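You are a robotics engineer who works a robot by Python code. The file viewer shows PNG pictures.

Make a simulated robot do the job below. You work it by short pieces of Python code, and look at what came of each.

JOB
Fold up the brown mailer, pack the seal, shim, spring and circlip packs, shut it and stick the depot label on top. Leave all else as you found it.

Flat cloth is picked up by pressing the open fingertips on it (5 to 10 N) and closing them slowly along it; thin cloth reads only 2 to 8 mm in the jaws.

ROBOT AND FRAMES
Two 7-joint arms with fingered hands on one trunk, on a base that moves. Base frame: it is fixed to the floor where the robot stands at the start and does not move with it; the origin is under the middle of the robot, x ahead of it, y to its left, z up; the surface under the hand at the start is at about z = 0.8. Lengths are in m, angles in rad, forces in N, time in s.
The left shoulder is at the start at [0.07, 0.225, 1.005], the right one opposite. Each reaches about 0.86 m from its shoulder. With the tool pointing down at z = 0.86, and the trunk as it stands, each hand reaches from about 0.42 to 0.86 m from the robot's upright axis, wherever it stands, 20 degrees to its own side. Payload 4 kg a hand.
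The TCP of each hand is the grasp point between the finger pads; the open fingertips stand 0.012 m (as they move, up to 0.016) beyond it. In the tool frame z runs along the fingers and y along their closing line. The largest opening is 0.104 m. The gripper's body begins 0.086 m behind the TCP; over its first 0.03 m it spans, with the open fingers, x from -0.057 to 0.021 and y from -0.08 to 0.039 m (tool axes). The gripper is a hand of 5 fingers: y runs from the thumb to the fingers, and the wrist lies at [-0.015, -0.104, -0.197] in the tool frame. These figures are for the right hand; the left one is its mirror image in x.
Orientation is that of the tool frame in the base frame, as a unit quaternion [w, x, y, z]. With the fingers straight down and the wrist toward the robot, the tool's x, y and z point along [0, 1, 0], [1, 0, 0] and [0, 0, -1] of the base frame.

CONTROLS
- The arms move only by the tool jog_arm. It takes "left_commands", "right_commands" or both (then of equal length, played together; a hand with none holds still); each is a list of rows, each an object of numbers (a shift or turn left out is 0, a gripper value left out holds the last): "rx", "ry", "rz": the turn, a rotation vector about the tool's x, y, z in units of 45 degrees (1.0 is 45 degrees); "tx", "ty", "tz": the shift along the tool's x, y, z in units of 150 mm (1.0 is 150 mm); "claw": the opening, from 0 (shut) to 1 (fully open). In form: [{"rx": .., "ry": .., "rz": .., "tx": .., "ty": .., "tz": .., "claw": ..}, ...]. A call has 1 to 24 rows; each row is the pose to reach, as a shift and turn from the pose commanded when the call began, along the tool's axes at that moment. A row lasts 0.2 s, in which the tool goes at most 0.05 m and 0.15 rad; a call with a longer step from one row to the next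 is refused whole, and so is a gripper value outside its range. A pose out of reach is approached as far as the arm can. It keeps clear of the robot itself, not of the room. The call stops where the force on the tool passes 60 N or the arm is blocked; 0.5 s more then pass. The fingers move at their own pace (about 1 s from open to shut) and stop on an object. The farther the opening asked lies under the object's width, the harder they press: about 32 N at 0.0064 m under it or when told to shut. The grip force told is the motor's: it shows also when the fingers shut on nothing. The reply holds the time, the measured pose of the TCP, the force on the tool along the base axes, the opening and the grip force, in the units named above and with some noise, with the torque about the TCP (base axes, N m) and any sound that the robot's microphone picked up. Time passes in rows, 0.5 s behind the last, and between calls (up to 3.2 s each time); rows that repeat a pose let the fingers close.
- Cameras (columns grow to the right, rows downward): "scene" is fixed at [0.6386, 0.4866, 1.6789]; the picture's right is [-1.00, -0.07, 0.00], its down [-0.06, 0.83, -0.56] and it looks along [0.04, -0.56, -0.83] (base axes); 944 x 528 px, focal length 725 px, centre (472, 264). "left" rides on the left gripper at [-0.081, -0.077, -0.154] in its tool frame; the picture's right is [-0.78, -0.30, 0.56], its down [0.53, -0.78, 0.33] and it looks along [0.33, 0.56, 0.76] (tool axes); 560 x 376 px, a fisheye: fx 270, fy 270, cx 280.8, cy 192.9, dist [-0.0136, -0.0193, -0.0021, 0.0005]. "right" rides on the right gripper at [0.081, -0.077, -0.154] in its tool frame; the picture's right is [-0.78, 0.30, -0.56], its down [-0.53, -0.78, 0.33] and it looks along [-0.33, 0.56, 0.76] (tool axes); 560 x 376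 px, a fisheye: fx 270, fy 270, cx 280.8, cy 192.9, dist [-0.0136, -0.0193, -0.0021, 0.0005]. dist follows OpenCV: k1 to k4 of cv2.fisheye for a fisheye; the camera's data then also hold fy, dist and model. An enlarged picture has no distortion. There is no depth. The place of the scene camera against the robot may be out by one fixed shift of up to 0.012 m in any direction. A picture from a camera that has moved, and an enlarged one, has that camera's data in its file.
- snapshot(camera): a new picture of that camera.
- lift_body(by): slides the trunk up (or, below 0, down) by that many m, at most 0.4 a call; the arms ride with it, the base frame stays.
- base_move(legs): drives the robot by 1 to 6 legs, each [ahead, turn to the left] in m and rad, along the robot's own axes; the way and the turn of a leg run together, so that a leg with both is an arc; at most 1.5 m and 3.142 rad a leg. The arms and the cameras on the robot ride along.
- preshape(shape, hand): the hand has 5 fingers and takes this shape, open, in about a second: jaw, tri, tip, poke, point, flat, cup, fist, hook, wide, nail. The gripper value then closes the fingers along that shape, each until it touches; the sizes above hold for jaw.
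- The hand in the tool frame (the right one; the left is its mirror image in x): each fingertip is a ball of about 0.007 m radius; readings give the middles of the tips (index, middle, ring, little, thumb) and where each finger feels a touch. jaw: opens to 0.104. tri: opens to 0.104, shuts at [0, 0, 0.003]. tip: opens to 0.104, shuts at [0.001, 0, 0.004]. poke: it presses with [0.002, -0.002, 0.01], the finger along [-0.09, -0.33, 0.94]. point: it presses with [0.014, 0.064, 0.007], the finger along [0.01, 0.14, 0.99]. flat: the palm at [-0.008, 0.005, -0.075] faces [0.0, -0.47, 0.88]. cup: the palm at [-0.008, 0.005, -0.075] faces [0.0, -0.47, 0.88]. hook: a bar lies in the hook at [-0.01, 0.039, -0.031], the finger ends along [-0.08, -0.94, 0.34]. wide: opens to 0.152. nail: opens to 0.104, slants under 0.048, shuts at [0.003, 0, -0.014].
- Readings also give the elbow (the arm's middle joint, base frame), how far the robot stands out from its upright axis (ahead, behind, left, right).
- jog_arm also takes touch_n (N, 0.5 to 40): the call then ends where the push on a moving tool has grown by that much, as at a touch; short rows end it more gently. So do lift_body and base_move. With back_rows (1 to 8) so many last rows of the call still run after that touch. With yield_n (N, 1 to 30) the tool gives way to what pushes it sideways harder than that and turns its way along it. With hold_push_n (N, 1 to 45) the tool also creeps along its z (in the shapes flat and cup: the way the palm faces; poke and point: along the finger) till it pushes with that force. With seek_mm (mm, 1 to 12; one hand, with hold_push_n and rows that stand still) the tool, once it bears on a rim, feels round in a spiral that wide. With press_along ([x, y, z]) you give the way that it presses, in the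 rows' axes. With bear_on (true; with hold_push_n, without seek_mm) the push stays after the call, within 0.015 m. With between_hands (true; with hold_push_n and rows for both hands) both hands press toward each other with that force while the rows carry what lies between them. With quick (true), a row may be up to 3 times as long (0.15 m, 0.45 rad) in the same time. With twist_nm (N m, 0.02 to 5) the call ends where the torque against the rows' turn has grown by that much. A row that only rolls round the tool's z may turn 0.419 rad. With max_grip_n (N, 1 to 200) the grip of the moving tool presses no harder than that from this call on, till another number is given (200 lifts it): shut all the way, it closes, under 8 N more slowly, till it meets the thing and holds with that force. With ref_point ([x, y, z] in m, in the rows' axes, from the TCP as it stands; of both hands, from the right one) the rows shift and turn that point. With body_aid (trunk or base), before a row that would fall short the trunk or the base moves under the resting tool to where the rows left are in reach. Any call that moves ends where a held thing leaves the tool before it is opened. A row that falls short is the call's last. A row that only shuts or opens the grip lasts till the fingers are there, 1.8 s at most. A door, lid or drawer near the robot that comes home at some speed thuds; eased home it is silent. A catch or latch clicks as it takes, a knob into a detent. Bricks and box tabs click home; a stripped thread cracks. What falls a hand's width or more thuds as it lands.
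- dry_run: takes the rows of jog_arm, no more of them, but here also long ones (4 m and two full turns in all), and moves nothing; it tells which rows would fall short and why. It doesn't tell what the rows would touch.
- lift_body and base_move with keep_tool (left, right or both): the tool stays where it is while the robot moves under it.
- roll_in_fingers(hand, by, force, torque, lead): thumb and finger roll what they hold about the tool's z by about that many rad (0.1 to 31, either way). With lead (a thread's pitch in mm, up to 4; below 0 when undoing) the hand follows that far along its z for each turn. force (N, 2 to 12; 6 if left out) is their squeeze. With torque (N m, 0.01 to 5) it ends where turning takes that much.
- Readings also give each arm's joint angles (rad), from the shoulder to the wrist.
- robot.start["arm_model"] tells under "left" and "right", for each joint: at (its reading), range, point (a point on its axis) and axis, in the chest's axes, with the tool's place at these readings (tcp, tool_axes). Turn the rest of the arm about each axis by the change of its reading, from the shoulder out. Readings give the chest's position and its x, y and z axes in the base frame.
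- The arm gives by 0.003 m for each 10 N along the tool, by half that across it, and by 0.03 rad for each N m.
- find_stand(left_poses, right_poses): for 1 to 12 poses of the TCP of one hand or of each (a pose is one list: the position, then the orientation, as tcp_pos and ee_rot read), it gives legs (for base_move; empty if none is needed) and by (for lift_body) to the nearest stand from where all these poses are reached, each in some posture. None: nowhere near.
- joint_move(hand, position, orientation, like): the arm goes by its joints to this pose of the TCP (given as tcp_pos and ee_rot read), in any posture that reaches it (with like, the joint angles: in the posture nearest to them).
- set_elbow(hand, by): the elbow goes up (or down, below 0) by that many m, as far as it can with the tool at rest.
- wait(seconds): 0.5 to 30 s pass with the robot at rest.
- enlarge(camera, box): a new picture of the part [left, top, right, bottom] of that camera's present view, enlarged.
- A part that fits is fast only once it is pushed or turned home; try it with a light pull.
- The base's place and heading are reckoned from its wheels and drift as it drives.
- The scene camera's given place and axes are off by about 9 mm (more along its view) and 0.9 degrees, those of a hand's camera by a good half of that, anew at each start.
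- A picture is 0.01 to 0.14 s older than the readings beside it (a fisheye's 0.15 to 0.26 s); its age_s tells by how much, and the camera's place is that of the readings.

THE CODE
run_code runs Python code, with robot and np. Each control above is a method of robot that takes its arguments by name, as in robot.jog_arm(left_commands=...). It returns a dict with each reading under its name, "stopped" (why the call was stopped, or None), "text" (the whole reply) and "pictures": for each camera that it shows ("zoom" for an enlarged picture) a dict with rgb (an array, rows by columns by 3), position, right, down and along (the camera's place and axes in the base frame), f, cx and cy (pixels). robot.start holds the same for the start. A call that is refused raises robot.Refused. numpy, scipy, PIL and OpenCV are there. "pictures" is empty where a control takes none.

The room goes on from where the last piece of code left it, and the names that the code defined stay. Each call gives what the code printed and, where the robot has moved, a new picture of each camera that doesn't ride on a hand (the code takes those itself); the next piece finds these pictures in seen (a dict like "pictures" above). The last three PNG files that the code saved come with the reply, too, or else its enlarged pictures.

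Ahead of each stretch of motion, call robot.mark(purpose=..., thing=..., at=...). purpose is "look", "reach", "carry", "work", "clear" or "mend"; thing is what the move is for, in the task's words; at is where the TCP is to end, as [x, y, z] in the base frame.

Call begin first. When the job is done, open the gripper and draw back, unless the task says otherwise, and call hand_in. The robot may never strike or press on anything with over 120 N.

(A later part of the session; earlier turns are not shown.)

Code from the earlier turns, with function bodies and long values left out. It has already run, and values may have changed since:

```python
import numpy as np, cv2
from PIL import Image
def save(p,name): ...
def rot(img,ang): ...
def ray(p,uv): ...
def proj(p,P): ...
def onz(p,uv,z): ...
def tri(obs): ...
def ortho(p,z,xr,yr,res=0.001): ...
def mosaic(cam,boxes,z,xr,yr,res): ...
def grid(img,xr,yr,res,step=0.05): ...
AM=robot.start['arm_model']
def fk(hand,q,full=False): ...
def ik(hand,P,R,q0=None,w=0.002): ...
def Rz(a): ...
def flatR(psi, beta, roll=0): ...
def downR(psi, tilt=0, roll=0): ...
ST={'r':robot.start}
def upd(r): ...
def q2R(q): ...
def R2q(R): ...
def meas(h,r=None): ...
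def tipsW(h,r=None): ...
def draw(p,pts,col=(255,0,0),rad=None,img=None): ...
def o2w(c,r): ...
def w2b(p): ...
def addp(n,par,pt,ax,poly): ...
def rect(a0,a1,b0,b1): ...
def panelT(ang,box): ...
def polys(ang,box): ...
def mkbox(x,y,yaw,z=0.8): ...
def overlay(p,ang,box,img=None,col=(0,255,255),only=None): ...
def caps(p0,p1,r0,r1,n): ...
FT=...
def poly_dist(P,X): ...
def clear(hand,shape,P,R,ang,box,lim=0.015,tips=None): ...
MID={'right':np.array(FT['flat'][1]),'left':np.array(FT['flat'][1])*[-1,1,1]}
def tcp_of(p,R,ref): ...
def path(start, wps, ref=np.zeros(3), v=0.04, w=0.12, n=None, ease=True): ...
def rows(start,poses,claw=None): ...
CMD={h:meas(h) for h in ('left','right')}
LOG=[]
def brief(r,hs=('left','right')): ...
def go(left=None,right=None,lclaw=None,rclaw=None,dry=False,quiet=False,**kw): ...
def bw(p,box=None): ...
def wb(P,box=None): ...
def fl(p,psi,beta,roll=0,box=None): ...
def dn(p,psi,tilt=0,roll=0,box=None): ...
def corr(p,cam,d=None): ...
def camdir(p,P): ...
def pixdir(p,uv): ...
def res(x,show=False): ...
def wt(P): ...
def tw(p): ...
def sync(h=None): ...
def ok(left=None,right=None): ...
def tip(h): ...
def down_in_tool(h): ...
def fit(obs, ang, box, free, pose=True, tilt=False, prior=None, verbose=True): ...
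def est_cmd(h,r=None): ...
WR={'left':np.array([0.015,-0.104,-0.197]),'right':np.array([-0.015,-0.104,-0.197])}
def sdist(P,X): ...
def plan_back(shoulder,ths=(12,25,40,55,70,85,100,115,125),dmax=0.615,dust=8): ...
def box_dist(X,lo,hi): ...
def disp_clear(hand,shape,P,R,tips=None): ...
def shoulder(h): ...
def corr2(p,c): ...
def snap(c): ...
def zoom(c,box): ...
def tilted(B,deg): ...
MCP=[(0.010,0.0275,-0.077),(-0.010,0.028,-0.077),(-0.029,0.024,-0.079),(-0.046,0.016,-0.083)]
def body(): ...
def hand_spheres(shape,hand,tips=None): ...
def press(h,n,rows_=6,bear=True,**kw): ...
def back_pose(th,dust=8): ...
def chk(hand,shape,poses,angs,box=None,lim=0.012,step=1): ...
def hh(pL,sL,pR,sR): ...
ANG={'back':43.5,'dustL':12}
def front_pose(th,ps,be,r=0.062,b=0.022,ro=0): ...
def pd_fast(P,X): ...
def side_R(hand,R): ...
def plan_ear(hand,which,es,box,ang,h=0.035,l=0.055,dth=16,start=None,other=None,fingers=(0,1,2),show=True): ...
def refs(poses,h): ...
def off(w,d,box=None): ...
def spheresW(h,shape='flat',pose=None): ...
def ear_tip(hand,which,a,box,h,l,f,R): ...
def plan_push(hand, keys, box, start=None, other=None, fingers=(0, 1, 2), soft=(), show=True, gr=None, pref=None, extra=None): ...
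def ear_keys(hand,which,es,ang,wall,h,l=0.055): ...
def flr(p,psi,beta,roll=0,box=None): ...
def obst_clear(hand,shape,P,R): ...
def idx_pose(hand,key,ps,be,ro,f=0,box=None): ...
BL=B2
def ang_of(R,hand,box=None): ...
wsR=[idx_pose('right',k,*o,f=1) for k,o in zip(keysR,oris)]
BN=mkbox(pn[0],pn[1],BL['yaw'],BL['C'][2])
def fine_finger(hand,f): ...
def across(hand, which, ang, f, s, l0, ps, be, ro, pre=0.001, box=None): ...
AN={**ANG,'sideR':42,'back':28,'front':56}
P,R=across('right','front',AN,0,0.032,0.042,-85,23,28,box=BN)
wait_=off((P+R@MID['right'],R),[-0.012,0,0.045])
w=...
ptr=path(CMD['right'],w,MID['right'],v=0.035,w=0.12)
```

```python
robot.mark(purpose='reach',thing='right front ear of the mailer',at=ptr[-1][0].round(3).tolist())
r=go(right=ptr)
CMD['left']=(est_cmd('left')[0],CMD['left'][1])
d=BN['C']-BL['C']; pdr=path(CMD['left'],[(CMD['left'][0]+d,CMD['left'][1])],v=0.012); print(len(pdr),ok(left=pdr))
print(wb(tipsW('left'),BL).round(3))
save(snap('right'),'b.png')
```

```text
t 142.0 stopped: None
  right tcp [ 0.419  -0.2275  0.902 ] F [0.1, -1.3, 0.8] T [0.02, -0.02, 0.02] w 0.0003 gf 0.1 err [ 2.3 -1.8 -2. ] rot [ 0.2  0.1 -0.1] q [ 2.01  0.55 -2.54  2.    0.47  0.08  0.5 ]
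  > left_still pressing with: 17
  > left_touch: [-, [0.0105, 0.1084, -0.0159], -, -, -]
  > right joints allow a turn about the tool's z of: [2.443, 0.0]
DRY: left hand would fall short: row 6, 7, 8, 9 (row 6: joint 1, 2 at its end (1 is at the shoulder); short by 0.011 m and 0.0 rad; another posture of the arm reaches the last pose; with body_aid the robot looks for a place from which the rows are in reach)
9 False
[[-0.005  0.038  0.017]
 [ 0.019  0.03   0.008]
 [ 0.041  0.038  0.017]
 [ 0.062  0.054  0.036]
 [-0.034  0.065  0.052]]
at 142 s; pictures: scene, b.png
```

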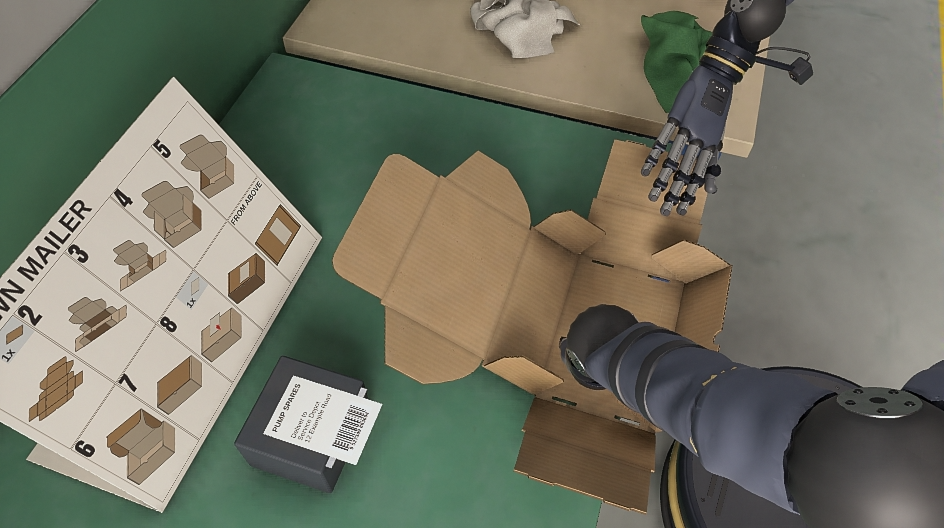

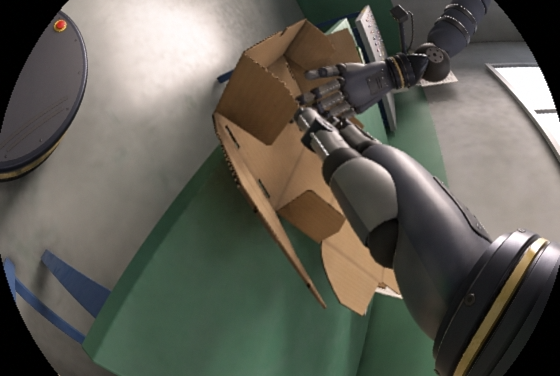

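```python
t0=tip('left'); print(ang_of(CMD['left'][1],'left'))
for ps,be in [(-80,54),(-76,52),(-80,48),(-72,50)]:
    Rn=BL['R']@flatR(ps,be,0); p_=path(CMD['left'],[(t0+d,Rn)],MID['left'],v=0.012); print(ps,be,len(p_),ok(left=p_),clear('left','flat',*p_[-1],AN,BN,0.02))
def toChest(P,R):
    r=ST['r']; A=np.array(r['chest axes']); return A@(P-np.array(r['chest position'])),A@R
def fromChest(P,R=None):
    r=ST['r']; A=np.array(r['chest axes']); return A.T@P+np.array(r['chest position']),(None if R is None else A.T@R)
def iks(hand,P,R,n=30,seed=0):
    rg=np.array(AM[hand]['range']); rs=np.random.RandomState(seed); out=[]
    for i in range(n):
        q,e,m=ik(hand,*toChest(P,R),q0=rg[:,0]+rs.rand(7)*(rg[:,1]-rg[:,0]))
        if e<0.002 and not any(np.abs(q-o[0]).max()<0.3 for o in out): out.append((q,m))
    return out
P,R=across('left','back',AN,3,0.026,0.047,-85,19,-38,box=BN)
print(AM['left']['range'],AM['left']['at'])
for q,m in iks('left',P,R): print(q.round(2),round(m,2),wt(fromChest(fk('left',q,True)[2][3])[0]).round(2))
print(ST['r']['left_joint angles'])
```

```text
[-89.  54.   0.]
DRY: left hand would fall short: row 7, 8, 9 (row 7: joint 1, 2 at its end (1 is at the shoulder); short by 0.01 m and 0.017 rad; another posture of the arm reaches the last pose; with body_aid the robot looks for a place from which the rows are in reach)
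-80 54 9 False {'base': 'ring -5', 'efL': 'thumb 8', 'z': 'middle -9'}
DRY: left hand would fall short: row 7, 8, 9 (row 7: joint 1, 2 at its end (1 is at the shoulder); short by 0.005 m and 0.017 rad; another posture of the arm reaches the last pose; with body_aid the robot looks for a place from which the rows are in reach)
-76 52 9 False {'base': 'ring -6', 'ebL': 'little 17', 'efL': 'thumb 5', 'z': 'middle -9'}
DRY: left hand would fall short: row 7, 8, 9 (row 7: joint 1, 2 at its end (1 is at the shoulder); short by 0.008 m and 0.017 rad; another posture of the arm reaches the last pose; with body_aid the robot looks for a place from which the rows are in reach)
-80 48 9 False {'base': 'ring -6', 'ebL': 'little 11', 'efL': 'thumb -2', 'z': 'middle -9'}
DRY: left hand would fall short: row 8, 9 (row 8: joint 1, 2 at its end (1 is at the shoulder); short by 0.006 m and 0.035 rad; another posture of the arm reaches the last pose; with body_aid the robot looks for a place from which the rows are in reach)
-72 50 9 False {'base': 'ring -6', 'ebL': 'little 14', 'efL': 'thumb 1', 'z': 'middle -9'}
[[-1.15192, 2.96706], [-0.40143, 2.56563], [-2.56563, 2.56563], [0.03491, 2.51327], [-2.86234, 2.86234], [-2.00713, 2.00713], [-3.00197, 3.00197]] [1.59261, 0.67213, -0.80739, 1.88583, 1.18298, -2.0101, 0.93916]
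[ 1.23  0.76 -1.56  0.85 -0.68  1.4   2.11] 0.6 [-0.08  0.67  0.31]
[1.5  0.03 2.23 0.85 1.67 1.81 1.39] 0.2 [-0.02  0.47  0.36]
[ 0.94  0.67 -0.83  0.85  1.92 -1.6  -0.89] 0.4 [-0.1   0.65  0.25]
[ 1.47  0.01  2.17  0.85 -1.41 -1.84 -1.75] 0.17 [-0.02  0.47  0.35]
[-1.166, 2.299, 0.501, 1.827, -1.183, 0.593, 2.274]
at 142 s; pictures: scene
```

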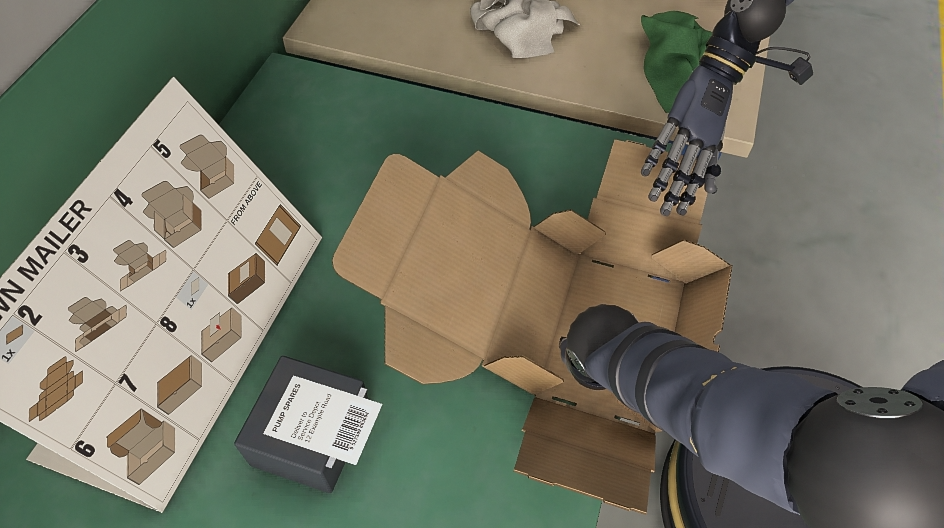

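```python
for db,ps,be in [(0,-89,54),(-0.015,-89,54),(-0.03,-89,54),(-0.03,-86,60),(-0.047,-86,62)]:
    d=BL['R']@np.array([0.0585,db,0]); Rn=BL['R']@flatR(ps,be,0); p_=path(CMD['left'],[(t0+d,Rn)],MID['left'],v=0.012); print(db,ps,be,len(p_),ok(left=p_))
```

```text
DRY: left hand would fall short: row 7 (row 7: joint 1, 2 at its end (1 is at the shoulder); short by 0.005 m and 0.0 rad; another posture of the arm reaches the last pose; with body_aid the robot looks for a place from which the rows are in reach)
0 -89 54 7 False
DRY: left hand would fall short: row 6, 7 (row 6: joint 1, 2 at its end (1 is at the shoulder); short by 0.011 m and 0.0 rad; another posture of the arm reaches the last pose; with body_aid the robot looks for a place from which the rows are in reach)
-0.015 -89 54 7 False
DRY: left hand would fall short: row 6, 7, 8 (row 6: joint 1, 2 at its end (1 is at the shoulder); short by 0.011 m and 0.0 rad; another posture of the arm reaches the last pose; with body_aid the robot looks for a place from which the rows are in reach)
-0.03 -89 54 8 False
DRY: left hand would fall short: row 6, 7, 8 (row 6: joint 1, 2 at its end (1 is at the shoulder); short by 0.011 m and 0.017 rad; another posture of the arm reaches the last pose; with body_aid the robot looks for a place from which the rows are in reach)
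-0.03 -86 60 8 False
DRY: left hand would fall short: row 5, 6, 7, 8, 9 (row 5: joint 1, 2 at its end (1 is at the shoulder); short by 0.003 m and 0.0 rad; another posture of the arm reaches the last pose; with body_aid the robot looks for a place from which the rows are in reach)
-0.047 -86 62 9 False
at 142 s; pictures: scene
```

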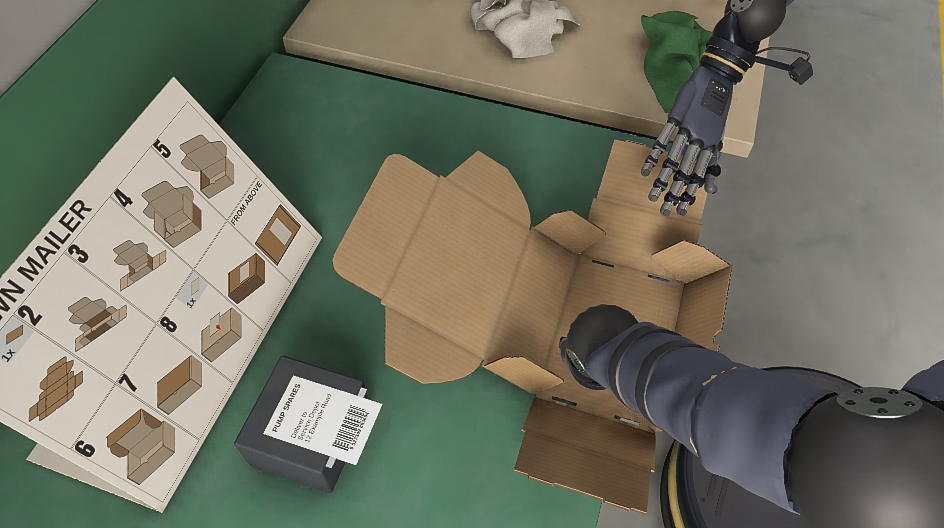

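```python
for da,db,ps,be in [(0.056,-0.02,-78,53),(0.056,-0.012,-80,53),(0.056,-0.02,-74,53),(0.054,-0.03,-74,53)]:
    d=BL['R']@np.array([da,db,0]); Rn=BL['R']@flatR(ps,be,0); p_=path(CMD['left'],[(t0+d,Rn)],MID['left'],v=0.01); Bx={**BL,'C':BL['C']+d}
    print(da,db,ps,be,len(p_),ok(left=p_),clear('left','flat',p_[-1][0]+[0,0,0.009],p_[-1][1],AN,Bx,0.02))
```

```text
0.056 -0.02 -78 53 8 True {'base': 'middle -3', 'efL': 'thumb 10', 'z': 'middle -0'}
0.056 -0.012 -80 53 8 True {'base': 'middle -3', 'efL': 'thumb 10', 'z': 'middle -0'}
0.056 -0.02 -74 53 8 True {'base': 'middle -3', 'efL': 'thumb 10', 'z': 'middle -0'}
0.054 -0.03 -74 53 9 True {'base': 'middle -3', 'efL': 'thumb 10', 'z': 'middle -0'}
at 142 s; pictures: scene
```

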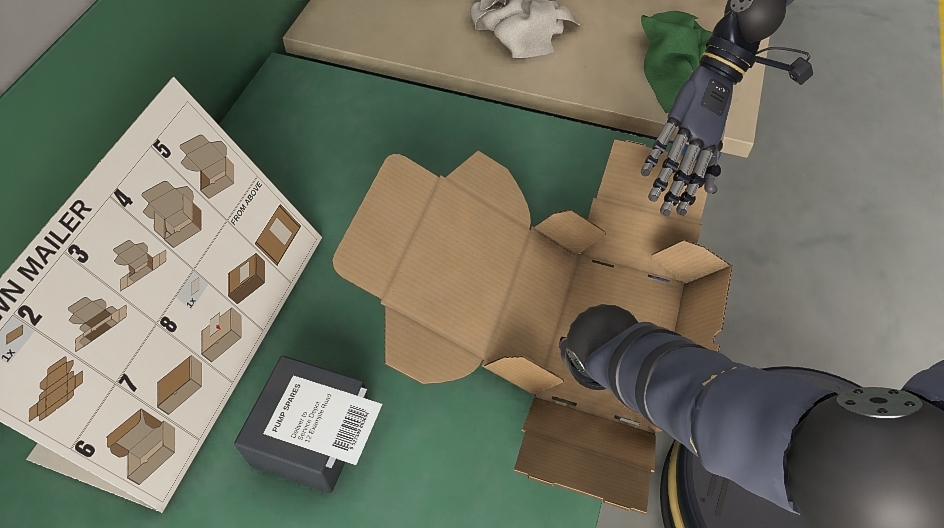

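```python
d=BL['R']@np.array([0.058,-0.016,0]); Rn=BL['R']@flatR(-78,53,0); p_=path(CMD['left'],[(t0+d,Rn)],MID['left'],v=0.01)
robot.mark(purpose='work',thing='slide the mailer fully onto the table',at=p_[-1][0].round(3).tolist())
if ok(left=p_): r=go(left=p_,hold_push_n=19,press_along=down_in_tool('left'),bear_on=True)
print(wb(tipsW('left'),BL).round(3))
BN={**BL,'C':BL['C']+d}
ZA=zoom('scene',[440,120,760,330]); save(ZA,'b.png')
Image.fromarray(overlay(ZA,AN,BN,only=['base','ebR','front','efR','inR','back'])).save('a.png')
```

```text
t 144.1 stopped: None
  left tcp [0.5507 0.0977 0.8296] F [-5.6, 2.6, 16.3] T [-1.7, 0.06, -0.64] w 0.0959 gf 0.1 err [0. 0. 0.] rot [0. 0. 0.] q [-1.18  2.45  0.45  1.69 -0.95  0.52  2.3 ]
  > left_still pressing with: 19
  > left_touch: [-, [0.0129, 0.109, -0.0163], -, -, -]
  > left joints allow a turn about the tool's z of: [0.0, -0.175]
[[0.048 0.019 0.017]
 [0.077 0.017 0.008]
 [0.093 0.027 0.017]
 [0.112 0.047 0.035]
 [0.015 0.041 0.052]]
at 144 s; pictures: scene, b.png, a.png
```

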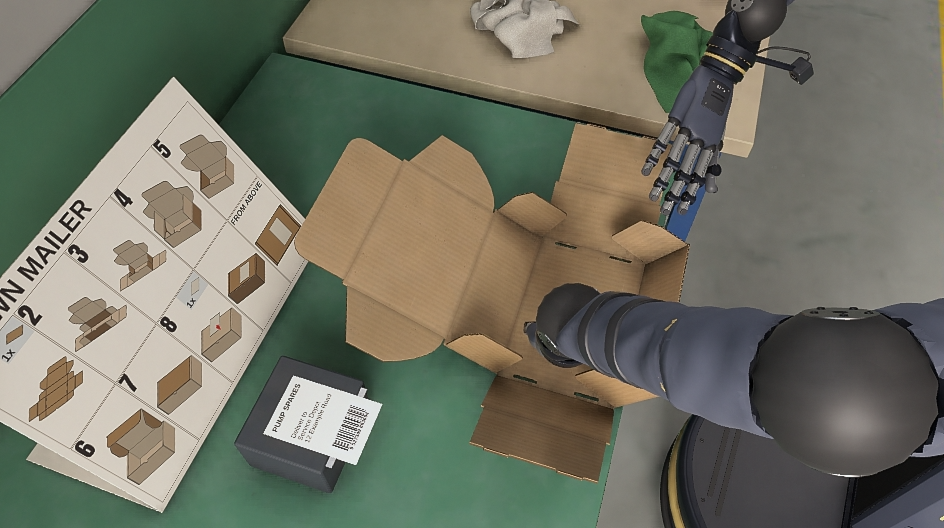

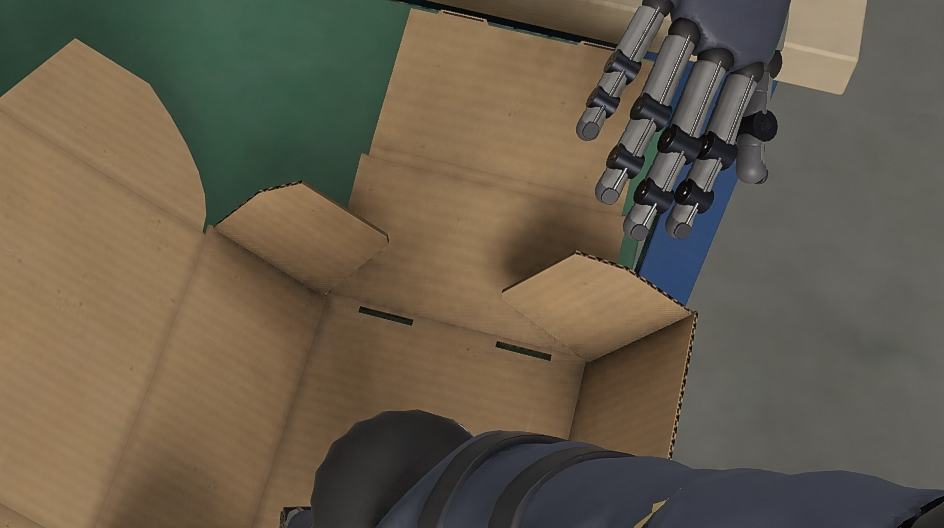

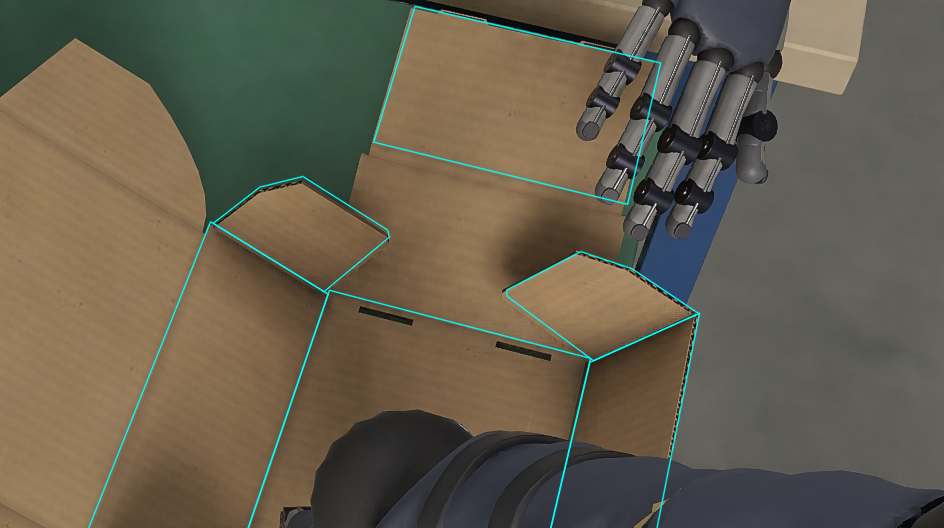

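```python
ZD=zoom('scene',[420,300,660,500]); save(ZD,'a.png'); print(ZD['rgb'].shape)
q0=np.array(ST['r']['left_joint angles'])
def jpath(hand,qa,qb,n=13):
    out=[]
    for s in np.linspace(0,1,n):
        P,R,pts=fk(hand,qa+(qb-qa)*s,True); out.append((fromChest(P,R),fromChest(pts[3])[0]))
    return out
def dev(jp):
    A,B=jp[0][0][0],jp[-1][0][0]; u=(B-A)/np.linalg.norm(B-A); X=np.array([p[0][0] for p in jp]); t=np.clip((X-A)@u,0,np.linalg.norm(B-A))
    return np.linalg.norm(X-A-t[:,None]*u,axis=1).max(), min(A[2],B[2])-X[:,2].min()
for S_ in [([0.0,0.05,0.17],-80,50),([-0.03,0.12,0.2],-75,35),([-0.05,0.2,0.2],-65,30),([-0.05,0.27,0.22],-50,25)]:
    Ps,Rs=tcp_of(*fl(S_[0],S_[1],S_[2],0,box=BN),MID['left']); qs,e,m=ik('left',*toChest(Ps,Rs),q0=q0,w=0.0002)
    for E_ in [([0.08,0.07,0.2],-80,20,-30),([0.05,0.15,0.2],-70,20,-25),([0.03,0.22,0.2],-60,20,-20)]:
        Pe,Re=tcp_of(*fl(E_[0],E_[1],E_[2],E_[3],box=BN),MID['left']); qe,e2,m2=ik('left',*toChest(Pe,Re),q0=np.array([1.2,0.8,-1.5,1.1,-0.7,1.3,2.1]))
        print(S_,E_,round(e,4),round(e2,4),qs.round(2),qe.round(2),np.round(dev(jpath('left',qs,qe)),3))
```

```text
(528, 944, 3)
([0.0, 0.05, 0.17], -80, 50) ([0.08, 0.07, 0.2], -80, 20, -30) 0.0 0.0 [-0.75  2.28  0.49  1.84 -0.93  0.9   2.33] [ 1.45  1.07 -1.58  1.25 -0.72  1.35  2.26] [0.199 0.035]
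([0.0, 0.05, 0.17], -80, 50) ([0.05, 0.15, 0.2], -70, 20, -25) 0.0 0.0 [-0.75  2.28  0.49  1.84 -0.93  0.9   2.33] [ 1.29  1.35 -1.4   1.44 -0.78  1.27  2.26] [0.133 0.008]
([0.0, 0.05, 0.17], -80, 50) ([0.03, 0.22, 0.2], -60, 20, -20) 0.0 0.0 [-0.75  2.28  0.49  1.84 -0.93  0.9   2.33] [ 0.75  1.55 -0.91  1.54 -0.77  1.17  2.2 ] [0.068 0.   ]
([-0.03, 0.12, 0.2], -75, 35) ([0.08, 0.07, 0.2], -80, 20, -30) 0.0 0.0 [-0.32  1.94  0.07  1.91 -0.82  0.91  2.06] [ 1.45  1.07 -1.58  1.25 -0.72  1.35  2.26] [0.062 0.035]
([-0.03, 0.12, 0.2], -75, 35) ([0.05, 0.15, 0.2], -70, 20, -25) 0.0 0.0 [-0.32  1.94  0.07  1.91 -0.82  0.91  2.06] [ 1.29  1.35 -1.4   1.44 -0.78  1.27  2.26] [0.065 0.01 ]
([-0.03, 0.12, 0.2], -75, 35) ([0.03, 0.22, 0.2], -60, 20, -20) 0.0 0.0 [-0.32  1.94  0.07  1.91 -0.82  0.91  2.06] [ 0.75  1.55 -0.91  1.54 -0.77  1.17  2.2 ] [0.025 0.   ]
([-0.05, 0.2, 0.2], -65, 30) ([0.08, 0.07, 0.2], -80, 20, -30) 0.0 0.0 [ 0.28  1.94 -0.64  1.91 -0.67  0.86  1.87] [ 1.45  1.07 -1.58  1.25 -0.72  1.35  2.26] [0.04  0.037]
([-0.05, 0.2, 0.2], -65, 30) ([0.05, 0.15, 0.2], -70, 20, -25) 0.0 0.0 [ 0.28  1.94 -0.64  1.91 -0.67  0.86  1.87] [ 1.29  1.35 -1.4   1.44 -0.78  1.27  2.26] [0.021 0.014]
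([-0.05, 0.2, 0.2], -65, 30) ([0.03, 0.22, 0.2], -60, 20, -20) 0.0 0.0 [ 0.28  1.94 -0.64  1.91 -0.67  0.86  1.87] [ 0.75  1.55 -0.91  1.54 -0.77  1.17  2.2 ] [0.011 0.   ]
([-0.05, 0.27, 0.22], -50, 25) ([0.08, 0.07, 0.2], -80, 20, -30) 0.0 0.0 [ 0.6   2.05 -1.02  1.9  -0.52  0.79  1.82] [ 1.45  1.07 -1.58  1.25 -0.72  1.35  2.26] [0.039 0.031]
([-0.05, 0.27, 0.22], -50, 25) ([0.05, 0.15, 0.2], -70, 20, -25) 0.0 0.0 [ 0.6   2.05 -1.02  1.9  -0.52  0.79  1.82] [ 1.29  1.35 -1.4   1.44 -0.78  1.27  2.26] [0.02  0.011]
([-0.05, 0.27, 0.22], -50, 25) ([0.03, 0.22, 0.2], -60, 20, -20) 0.0 0.0 [ 0.6   2.05 -1.02  1.9  -0.52  0.79  1.82] [ 0.75  1.55 -0.91  1.54 -0.77  1.17  2.2 ] [0.004 0.   ]
at 144 s; pictures: a.png
```

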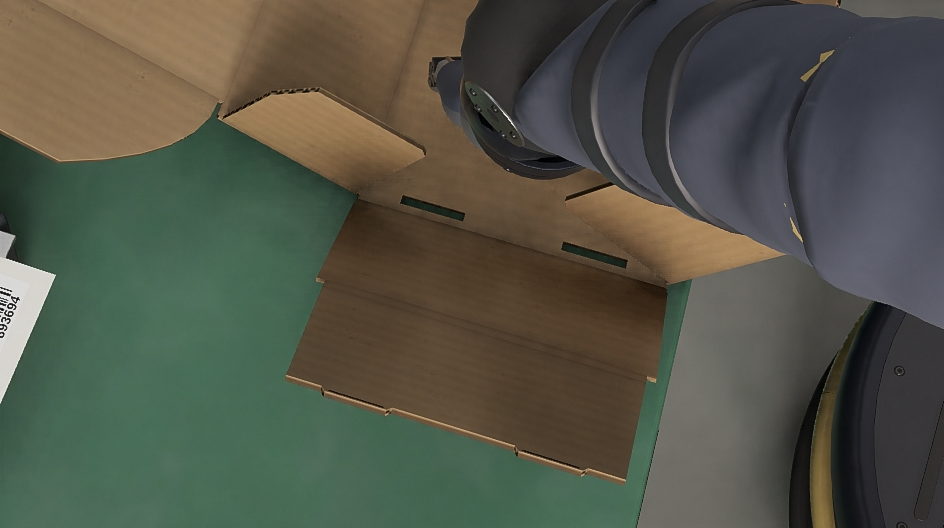

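```python
ob=[(ZA,'base',(0.057,-0.1123),(360,310)),(ZA,'base',(0.025,-0.1123),(412,322)),(ZA,'base',(-0.025,-0.1123),(496,345)),(ZA,'base',(-0.057,-0.1123),(551,357)),
(ZD,'base',(0.057,0.1123),(402,200)),(ZD,'base',(0.025,0.1123),(464,216)),(ZD,'base',(-0.025,0.1123),(562,247)),(ZD,'base',(-0.057,0.1123),(627,264)),
(ZD,'ebL',(0.1594,0.1155,.0015),(219,118)),(ZD,'ebL',(0.1424,0.1877,.0015),(320,90)),(ZD,'ebL',(0.0847,0.1877,.0015),(424,150)),(ZD,'inL',(0.0707,0.2893,.0015),(287,378)),(ZD,'inL',(-0.0707,0.2893,.0015),(626,481)),
(ZA,'efR',(-0.1594,-0.1155,.0015),(694,314)),(ZA,'efR',(-0.1424,-0.1877,.0015),(577,254)),(ZA,'efR',(-0.0847,-0.1877,.0015),(504,291)),(ZA,'ebR',(0.1424,-0.1877,.0015),(301,183)),(ZA,'ebR',(0.0847,-0.1877,.0015),(387,235)),(ZA,'inR',(0.0707,-0.2893),(411,10)),(ZA,'sideR',(0.0787,-0.2022),(361,154))]
ANG,BL=fit(ob,AN,BN,['back','front','ebL','sideL','efR','ebR','sideR'])
CMD['left']=(est_cmd('left')[0],p_[-1][1]); t0=wb(tip('left'),BL); print(t0)
w=[fl([t0[0]-0.004,t0[1]+0.006,0.05],-78,52,0,BL),fl([0.0,0.075,0.14],-76,44,-3,BL),fl([-0.01,0.115,0.19],-74,35,-8,BL)]
pl=path(CMD['left'],w,MID['left'],v=0.04); print(len(pl)); chk('left','flat',pl,ANG,lim=0.02); print(ok(left=pl))
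```

```text
fit [  0.5326  -0.0331 -13.8682  28.8893  56.9305  90.4454  37.817   89.1625  87.6026  41.2157] ['back', 'front', 'ebL', 'sideL', 'efR', 'ebR', 'sideR'] res mm [0.7 0.5 0.5 0.6 0.7 0.3 1.  0.2 0.9 0.4 1.  0.5 0.8 0.6 0.7 0.6 0.8 0.6 0.5 1. ] table [0.0871 0.3686 0.    ]
[ 0.0176  0.0338 -0.0008]
8
   0 {'base': 'middle 1', 'efL': 'thumb 10', 'table': 'middle 4'}
True
at 144 s; pictures: scene
```

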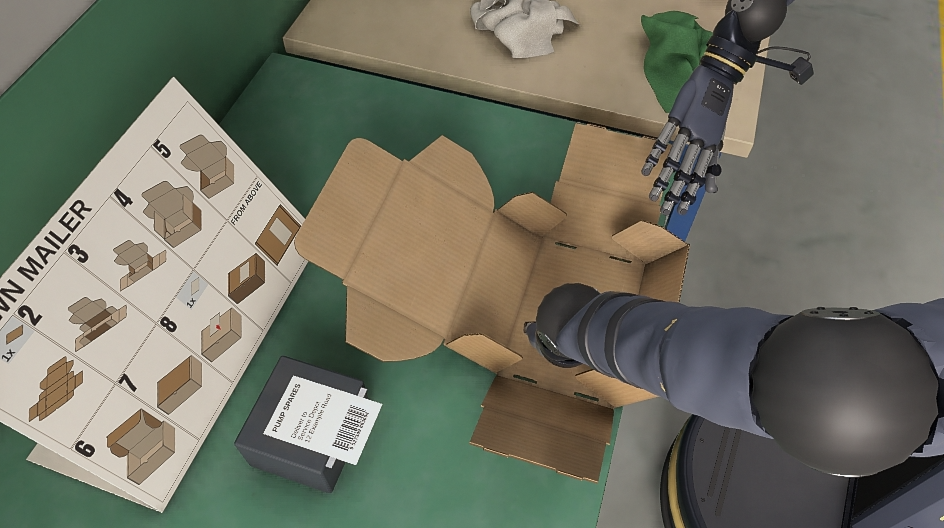

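```python
robot.mark(purpose='clear',thing='base of the mailer',at=pl[-1][0].round(3).tolist())
r=go(left=pl)
q0=np.array(r['left_joint angles'])
P,R=across('left','back',ANG,3,0.026,0.047,-82,19,-38); print(wb(P+R@MID['left'],BL))
for dz in (0.06,0.08):
  for qi in ([1.3,1.0,-1.5,1.1,-0.7,1.3,2.1],[1.0,0.8,-1.1,1.1,-0.9,1.5,2.2]):
    Pe=P+BL['R']@[0.005,0.01,dz]; qe,e2,m2=ik('left',*toChest(Pe,R),q0=np.array(qi),w=0.0005); jp=jpath('left',q0,qe)
    print(dz,qe.round(2),round(e2,4),np.round(dev(jp),3),[wb(p[0][0]+p[0][1]@MID['left'],BL).round(2).tolist() for p in jp[::2]])
    chk('left','flat',[p[0] for p in jp],ANG,lim=0.04)
```

```text
t 147.0 stopped: None
  left tcp [0.5295 0.1839 0.9826] F [0.7, 1.4, -0.4] T [0.0, -0.02, 0.0] w 0.0959 gf 0.0 err [ 2.5 -0.6 -2.2] rot [ 0.   0.1 -0.2] q [-0.53  1.92  0.27  1.83 -0.82  0.96  2.19]
  > left joints allow a turn about the tool's z of: [5.585, -0.698]
[0.1015 0.0503 0.0831]
0.06 [ 1.35  0.9  -1.6   0.97 -0.64  1.42  2.2 ] 0.0 [0.101 0.039] [[-0.01, 0.12, 0.19], [0.01, 0.2, 0.19], [0.02, 0.23, 0.16], [0.04, 0.22, 0.13], [0.06, 0.17, 0.11], [0.08, 0.11, 0.12], [0.11, 0.06, 0.14]]
   5 {'inL': 'ring 25'}
   6 {'inL': 'little 13'}
   7 {'inL': 'little -5'}
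   8 {'stripL': 'ring 38', 'inL': 'little 1'}
   9 {'ebL': 'middle 28', 'sideL': 'little 34', 'stripL': 'little 32', 'inL': 'little 10'}
   10 {'ebL': 'ring 5', 'inL': 'palm 25'}
   11 {'ebL': 'little 16'}
   12 {'ebL': 'little 40'}
0.06 [ 1.25  0.9  -1.41  0.97 -0.76  1.46  2.24] 0.0 [0.103 0.034] [[-0.01, 0.12, 0.19], [0.02, 0.2, 0.19], [0.03, 0.24, 0.17], [0.04, 0.22, 0.14], [0.06, 0.18, 0.12], [0.08, 0.11, 0.12], [0.11, 0.06, 0.14]]
   5 {'inL': 'ring 32'}
   6 {'inL': 'ring 17'}
   7 {'inL': 'little -1'}
   8 {'inL': 'little 2'}
   9 {'ebL': 'middle 36', 'stripL': 'little 38', 'inL': 'little 13'}
   10 {'ebL': 'ring 12', 'inL': 'palm 29'}
   11 {'ebL': 'ring 19'}
   12 {'ebL': 'little 40'}
0.08 [ 1.39  0.92 -1.61  1.   -0.64  1.43  2.23] 0.0 [0.094 0.045] [[-0.01, 0.12, 0.19], [0.01, 0.2, 0.19], [0.02, 0.23, 0.17], [0.04, 0.21, 0.14], [0.06, 0.16, 0.13], [0.08, 0.1, 0.13], [0.11, 0.06, 0.16]]
   5 {'inL': 'ring 33'}
   6 {'inL': 'little 18'}
   7 {'inL': 'little 7'}
   8 {'inL': 'little 14'}
   9 {'ebL': 'ring 35', 'inL': 'little 25'}
   10 {'ebL': 'ring 19'}
   11 {'ebL': 'little 31'}
0.08 [ 1.29  0.92 -1.42  1.   -0.75  1.47  2.28] 0.0 [0.097 0.039] [[-0.01, 0.12, 0.19], [0.02, 0.2, 0.19], [0.03, 0.23, 0.17], [0.04, 0.22, 0.15], [0.06, 0.17, 0.13], [0.08, 0.11, 0.14], [0.11, 0.06, 0.16]]
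   5 {'inL': 'ring 39'}
   6 {'inL': 'ring 27'}
   7 {'inL': 'little 10'}
   8 {'inL': 'little 16'}
   9 {'inL': 'little 28'}
   10 {'ebL': 'ring 25'}
   11 {'ebL': 'little 35'}
at 147 s; pictures: scene
```

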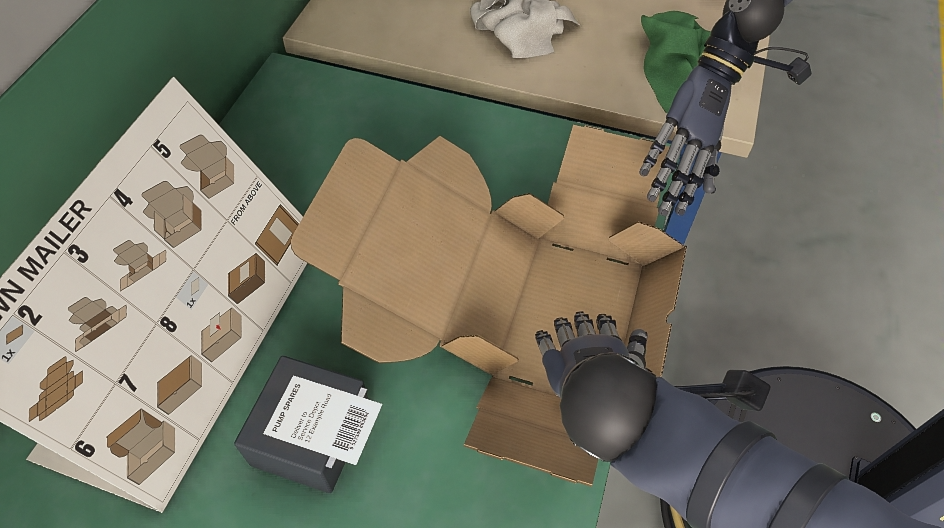

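```python
for E_ in [([0.06,0.09,0.19],-78,22,-25),([0.05,0.11,0.19],-78,24,-20),([0.08,0.08,0.2],-80,20,-30)]:
  for qi in ([1.3,1.0,-1.5,1.1,-0.7,1.3,2.1],[1.0,1.0,-1.0,1.1,-0.9,1.5,2.2]):
    Pe,Re=tcp_of(*fl(E_[0],E_[1],E_[2],E_[3],box=BL),MID['left']); qe,e2,m2=ik('left',*toChest(Pe,Re),q0=np.array(qi),w=0.0003); jp=jpath('left',q0,qe)
    print(E_,qe.round(2),round(e2,4),np.round(dev(jp),3),[wb(p[0][0]+p[0][1]@MID['left'],BL).round(2).tolist() for p in jp[::3]])
    chk('left','flat',[p[0] for p in jp],ANG,lim=0.05)
```

```text
([0.06, 0.09, 0.19], -78, 22, -25) [ 1.39  1.2  -1.51  1.41 -0.82  1.28  2.27] 0.0 [0.072 0.022] [[-0.01, 0.12, 0.19], [0.01, 0.2, 0.19], [0.02, 0.2, 0.18], [0.04, 0.15, 0.17], [0.06, 0.09, 0.19]]
([0.06, 0.09, 0.19], -78, 22, -25) [ 1.24  1.19 -1.3   1.41 -0.89  1.33  2.31] 0.0 [0.072 0.019] [[-0.01, 0.12, 0.19], [0.01, 0.19, 0.2], [0.02, 0.2, 0.18], [0.04, 0.15, 0.18], [0.06, 0.09, 0.19]]
([0.05, 0.11, 0.19], -78, 24, -20) [ 1.38  1.25 -1.46  1.45 -0.88  1.3   2.22] 0.0 [0.076 0.019] [[-0.01, 0.12, 0.19], [0.01, 0.2, 0.2], [0.01, 0.2, 0.18], [0.03, 0.16, 0.18], [0.05, 0.11, 0.19]]
([0.05, 0.11, 0.19], -78, 24, -20) [ 1.27  1.25 -1.32  1.45 -0.93  1.32  2.25] 0.0 [0.076 0.016] [[-0.01, 0.12, 0.19], [0.01, 0.19, 0.2], [0.01, 0.2, 0.19], [0.03, 0.16, 0.18], [0.05, 0.11, 0.19]]
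([0.08, 0.08, 0.2], -80, 20, -30) [ 1.45  1.1  -1.57  1.26 -0.72  1.36  2.26] 0.0 [0.077 0.038] [[-0.01, 0.12, 0.19], [0.01, 0.2, 0.19], [0.03, 0.2, 0.18], [0.05, 0.14, 0.17], [0.08, 0.08, 0.2]]
   7 {'inL': 'little 50'}
([0.08, 0.08, 0.2], -80, 20, -30) [ 1.27  1.09 -1.29  1.26 -0.85  1.42  2.32] 0.0 [0.078 0.031] [[-0.01, 0.12, 0.19], [0.01, 0.2, 0.2], [0.03, 0.21, 0.18], [0.05, 0.15, 0.18], [0.08, 0.08, 0.2]]
at 147 s; pictures: none, as the robot has not moved
```

```python
def jmove(hand,P,R,like=None):
    kw={} if like is None else {'like':[float(v) for v in like]}
    r=upd(robot.joint_move(hand=hand,position=[float(v) for v in P],orientation=[float(v) for v in R2q(R)],**kw)); LOG.append(r); CMD[hand]=(np.array(P),R); brief(r,(hand,)); return r
Pe,Re=tcp_of(*fl([0.07,0.085,0.19],-79,21,-27,box=BL),MID['left']); qe,e2,m2=ik('left',*toChest(Pe,Re),q0=np.array([1.0,1.0,-1.0,1.1,-0.9,1.5,2.2]),w=0.0003); print(qe)
robot.mark(purpose='reach',thing='left back ear of the mailer',at=Pe.round(3).tolist())
r=jmove('left',Pe,Re,qe)
ZA=zoom('scene',[440,120,760,330]); save(ZA,'a.png'); save(snap('left'),'b.png')
```

```text
[ 1.2774  1.142  -1.3432  1.3383 -0.8547  1.3533  2.2935]
t 150.9 stopped: None
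  left tcp [0.586  0.1318 0.9688] F [-1.0, 0.5, -0.3] T [0.04, 0.05, -0.04] w 0.0959 gf 0.1 err [-0.6  0.7 -0. ] rot [ 0.   0.  -0.1] q [ 1.27  1.14 -1.32  1.33 -0.86  1.37  2.3 ]
at 151 s; pictures: scene, a.png, b.png
```

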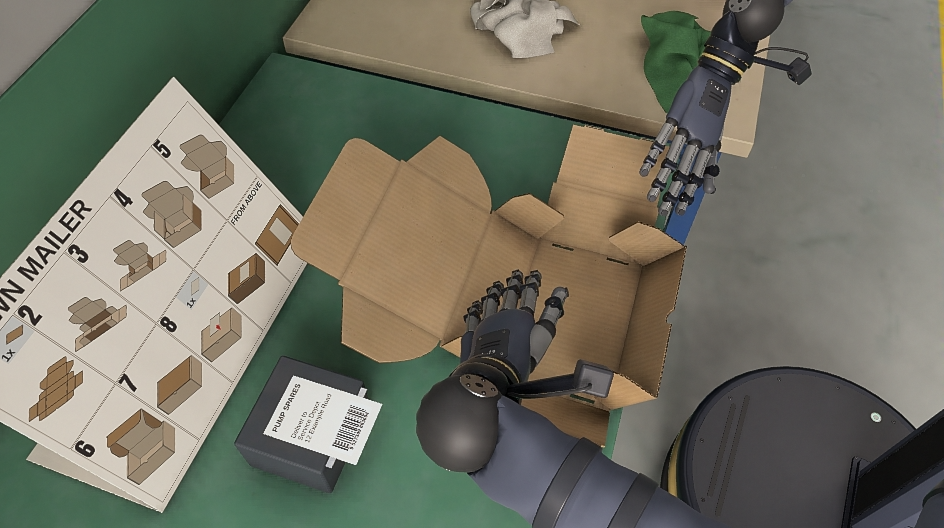

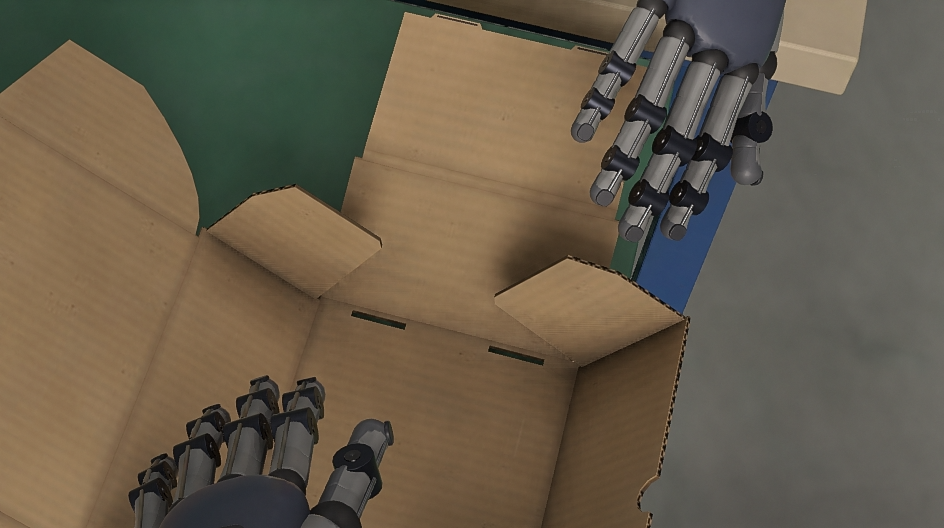

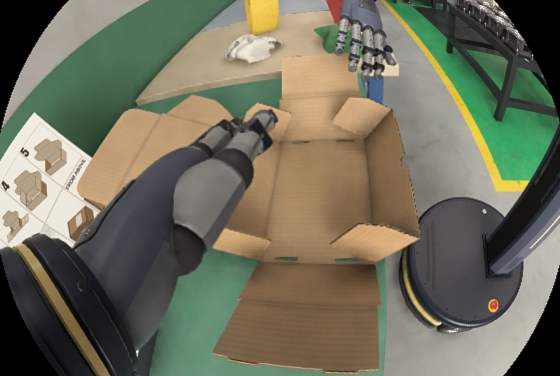

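```python
ZE=zoom('left',[200,170,430,330]); ZD=zoom('scene',[420,300,700,460])
ob=[(ZA,'base',(0.057,-0.1123),(352,314)),(ZA,'base',(0.025,-0.1123),(405,326)),(ZA,'base',(-0.025,-0.1123),(488,349)),(ZA,'base',(-0.057,-0.1123),(543,362)),
(ZA,'efR',(-0.1594,-0.1155,.0015),(687,319)),(ZA,'efR',(-0.1424,-0.1877,.0015),(569,258)),(ZA,'efR',(-0.0847,-0.1877,.0015),(496,295)),(ZA,'ebR',(0.1424,-0.1877,.0015),(294,186)),(ZA,'ebR',(0.0847,-0.1877,.0015),(380,239)),(ZA,'inR',(0.0707,-0.2893),(403,14)),(ZA,'sideR',(0.0787,-0.2022),(354,158)),(ZA,'dustR',(0.2779,-0.1813),(70,41)),(ZA,'dustR',(0.2271,-0.1813),(143,86))]
A2,B2=fit(ob,ANG,BL,['back','front','efR','ebR','sideR'])
Image.fromarray(overlay(ZE,A2,B2,only=['base','ebL','front','efL','inL','sideL'])).save('a.png'); save(ZE,'b.png')
Image.fromarray(overlay(ZD,A2,B2,only=['base','ebL','front','efL','inL','sideL','dustL'])).save('c.png')
print(ST['r']['chest position'],ST['r']['chest axes'],meas('right')[0],CMD['right'][0])
```

```text
fit [  0.5374  -0.0301 -14.0691  28.9399  56.8637  89.0666  87.397   41.4056] ['back', 'front', 'efR', 'ebR', 'sideR'] res mm [0.7 0.4 0.6 0.4 0.3 0.5 0.7 0.4 0.8 0.4 0.8 0.4 0.5] table [0.0911 0.3726 0.    ]
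[-0.0006, -0.0002, 1.1935] [[0.9355, -0.3532, -0.0001], [0.3532, 0.9355, -0.0002], [0.0001, 0.0002, 1.0]] [ 0.4197 -0.228   0.9022] [ 0.4167 -0.2257  0.904 ]
at 151 s; pictures: a.png, b.png, c.png
```

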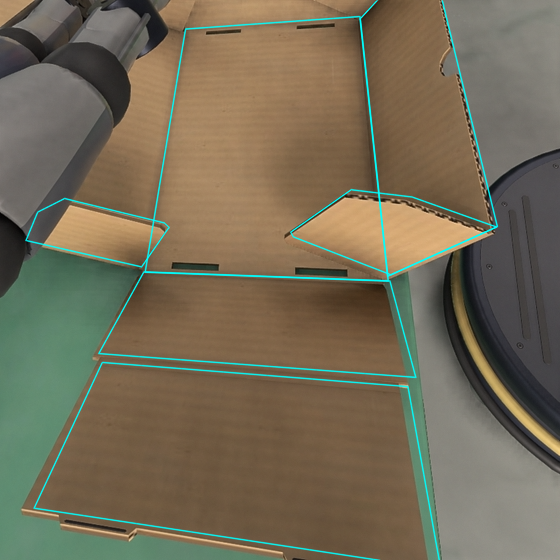

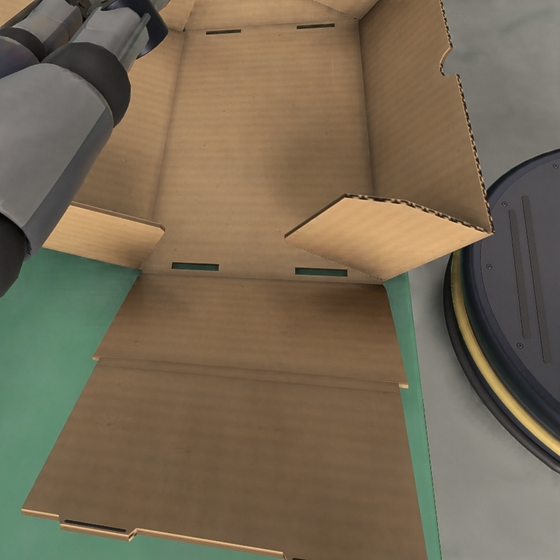

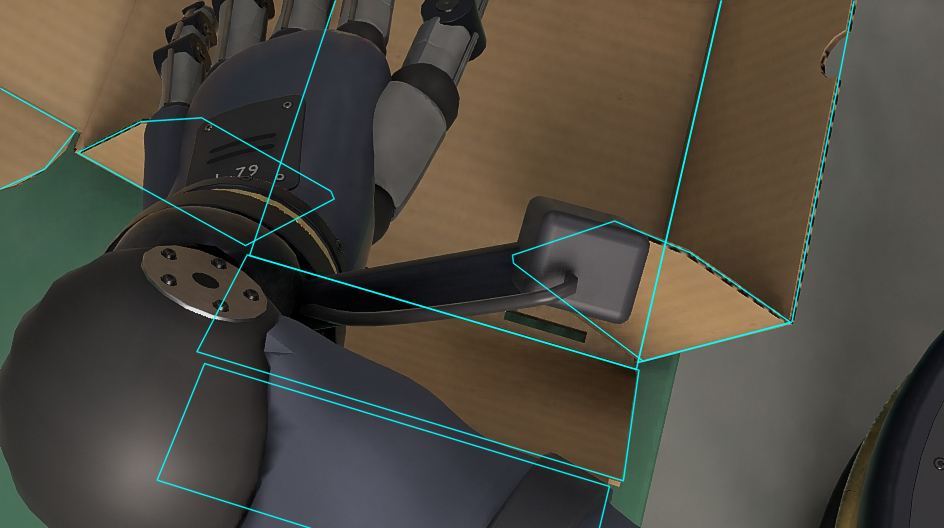

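```python
upd(LOG[-1])
Z1_=zoom('scene',[620,130,750,230]); Z2_=zoom('scene',[450,255,590,345])
Image.fromarray(draw(Z1_,tipsW('right'),rad=0.007)).save('a.png'); Image.fromarray(draw(Z2_,tipsW('left'),rad=0.007)).save('b.png')
```

```text
at 151 s; pictures: a.png, b.png
```

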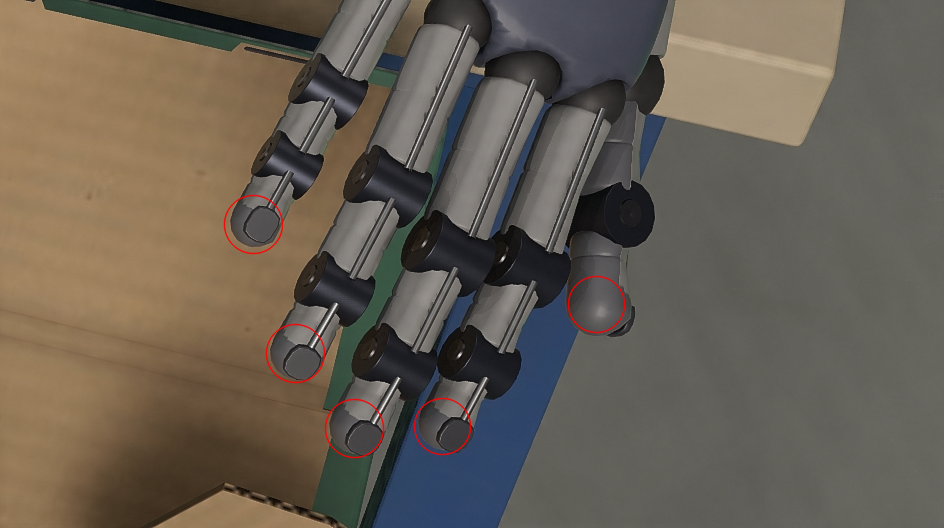

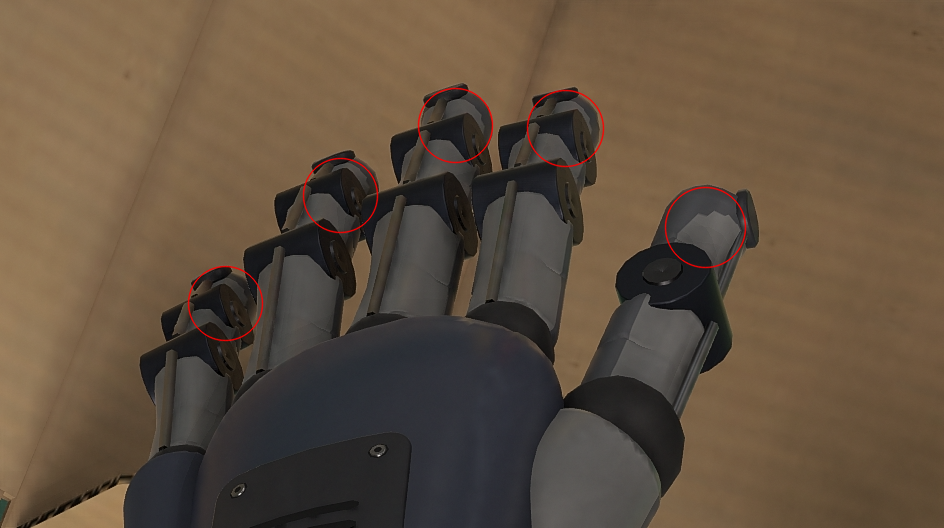

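```python
ANG,BL=A2,B2
thL=[29,40,55,70,80,87]; roL=[-38,-30,-21,-12,-6,-2]; psL=[-84,-88,-92,-97,-100,-102]; frL=np.interp(thL,[29,70],[57,91])
kL=[across('left','back',{**ANG,'back':t,'front':f_},3,0.026,l_,p,19,ro,pre=pr_) for t,f_,p,ro,l_,pr_ in zip(thL,frL,psL,roL,[0.045,0.046,0.047,0.047,0.047,0.047],[0.0,0.001,0.002,0.002,0.002,0.002])]
kR=[across('right','front',{**ANG,'back':t,'front':f_},0,0.032,0.042,-85,23,np.interp(f_,[57,91],[28,24]),pre=pr_) for t,f_,pr_ in zip(thL,frL,[0.0,0.002,0.003,0.003,0.003,0.003])]
for t,f_,a_,b_ in zip(thL,frL,kL,kR):
    A_={**ANG,'back':t,'front':f_}; print(t,round(f_),clear('left','flat',*a_,A_,BL,0.015),clear('right','flat',*b_,A_,BL,0.015),hh(a_,'flat',b_,'flat'),'%.3f'%np.linalg.norm(a_[0]+a_[1]@WR['left']-shoulder('left')))
wL=refs(kL,'left'); wR=refs(kR,'right')
aL=path(CMD['left'],[off(wL[0],[0.006,0.004,0.04]),off(wL[0],[0.006,0,0.005])],MID['left'],v=0.025)
aR=path(CMD['right'],[off(wR[0],[-0.008,0,0.02]),off(wR[0],[-0.003,0,0.006])],MID['right'],n=len(aL)); print(len(aL),len(aR))
chk('left','flat',aL,ANG,lim=0.015); chk('right','flat',aR,ANG,lim=0.015); print(ok(left=aL,right=aR), ok(left=aL+kL,right=aR+kR))
```

```text
29 57 {'ebL': 'little -1'} {'efR': 'index -1'} index-ring 176 0.607
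40 66 {'ebL': 'little -2'} {'efR': 'index -3'} index-ring 156 0.592
55 79 {'ebL': 'little -3'} {'efR': 'index -4', 'inR': 'thumb 14'} middle-ring 142 0.569
70 91 {'ebL': 'little -3'} {'ebR': 'little 10', 'efR': 'index -4', 'inR': 'thumb 9'} middle-middle 135 0.554
80 91 {'ebL': 'little -3', 'efL': 'index 7'} {'ebR': 'little 14', 'efR': 'index -4', 'inR': 'thumb 9'} middle-middle 137 0.546
87 91 {'ebL': 'little -3', 'efL': 'index -4'} {'ebR': 'little 15', 'efR': 'index -4', 'inR': 'thumb 9'} middle-middle 140 0.541
7 7
   5 {'ebL': 'little 11'}
   6 {'ebL': 'little 6'}
   5 {'efR': 'index 8'}
   6 {'efR': 'index 4'}
True True
at 151 s; pictures: scene
```

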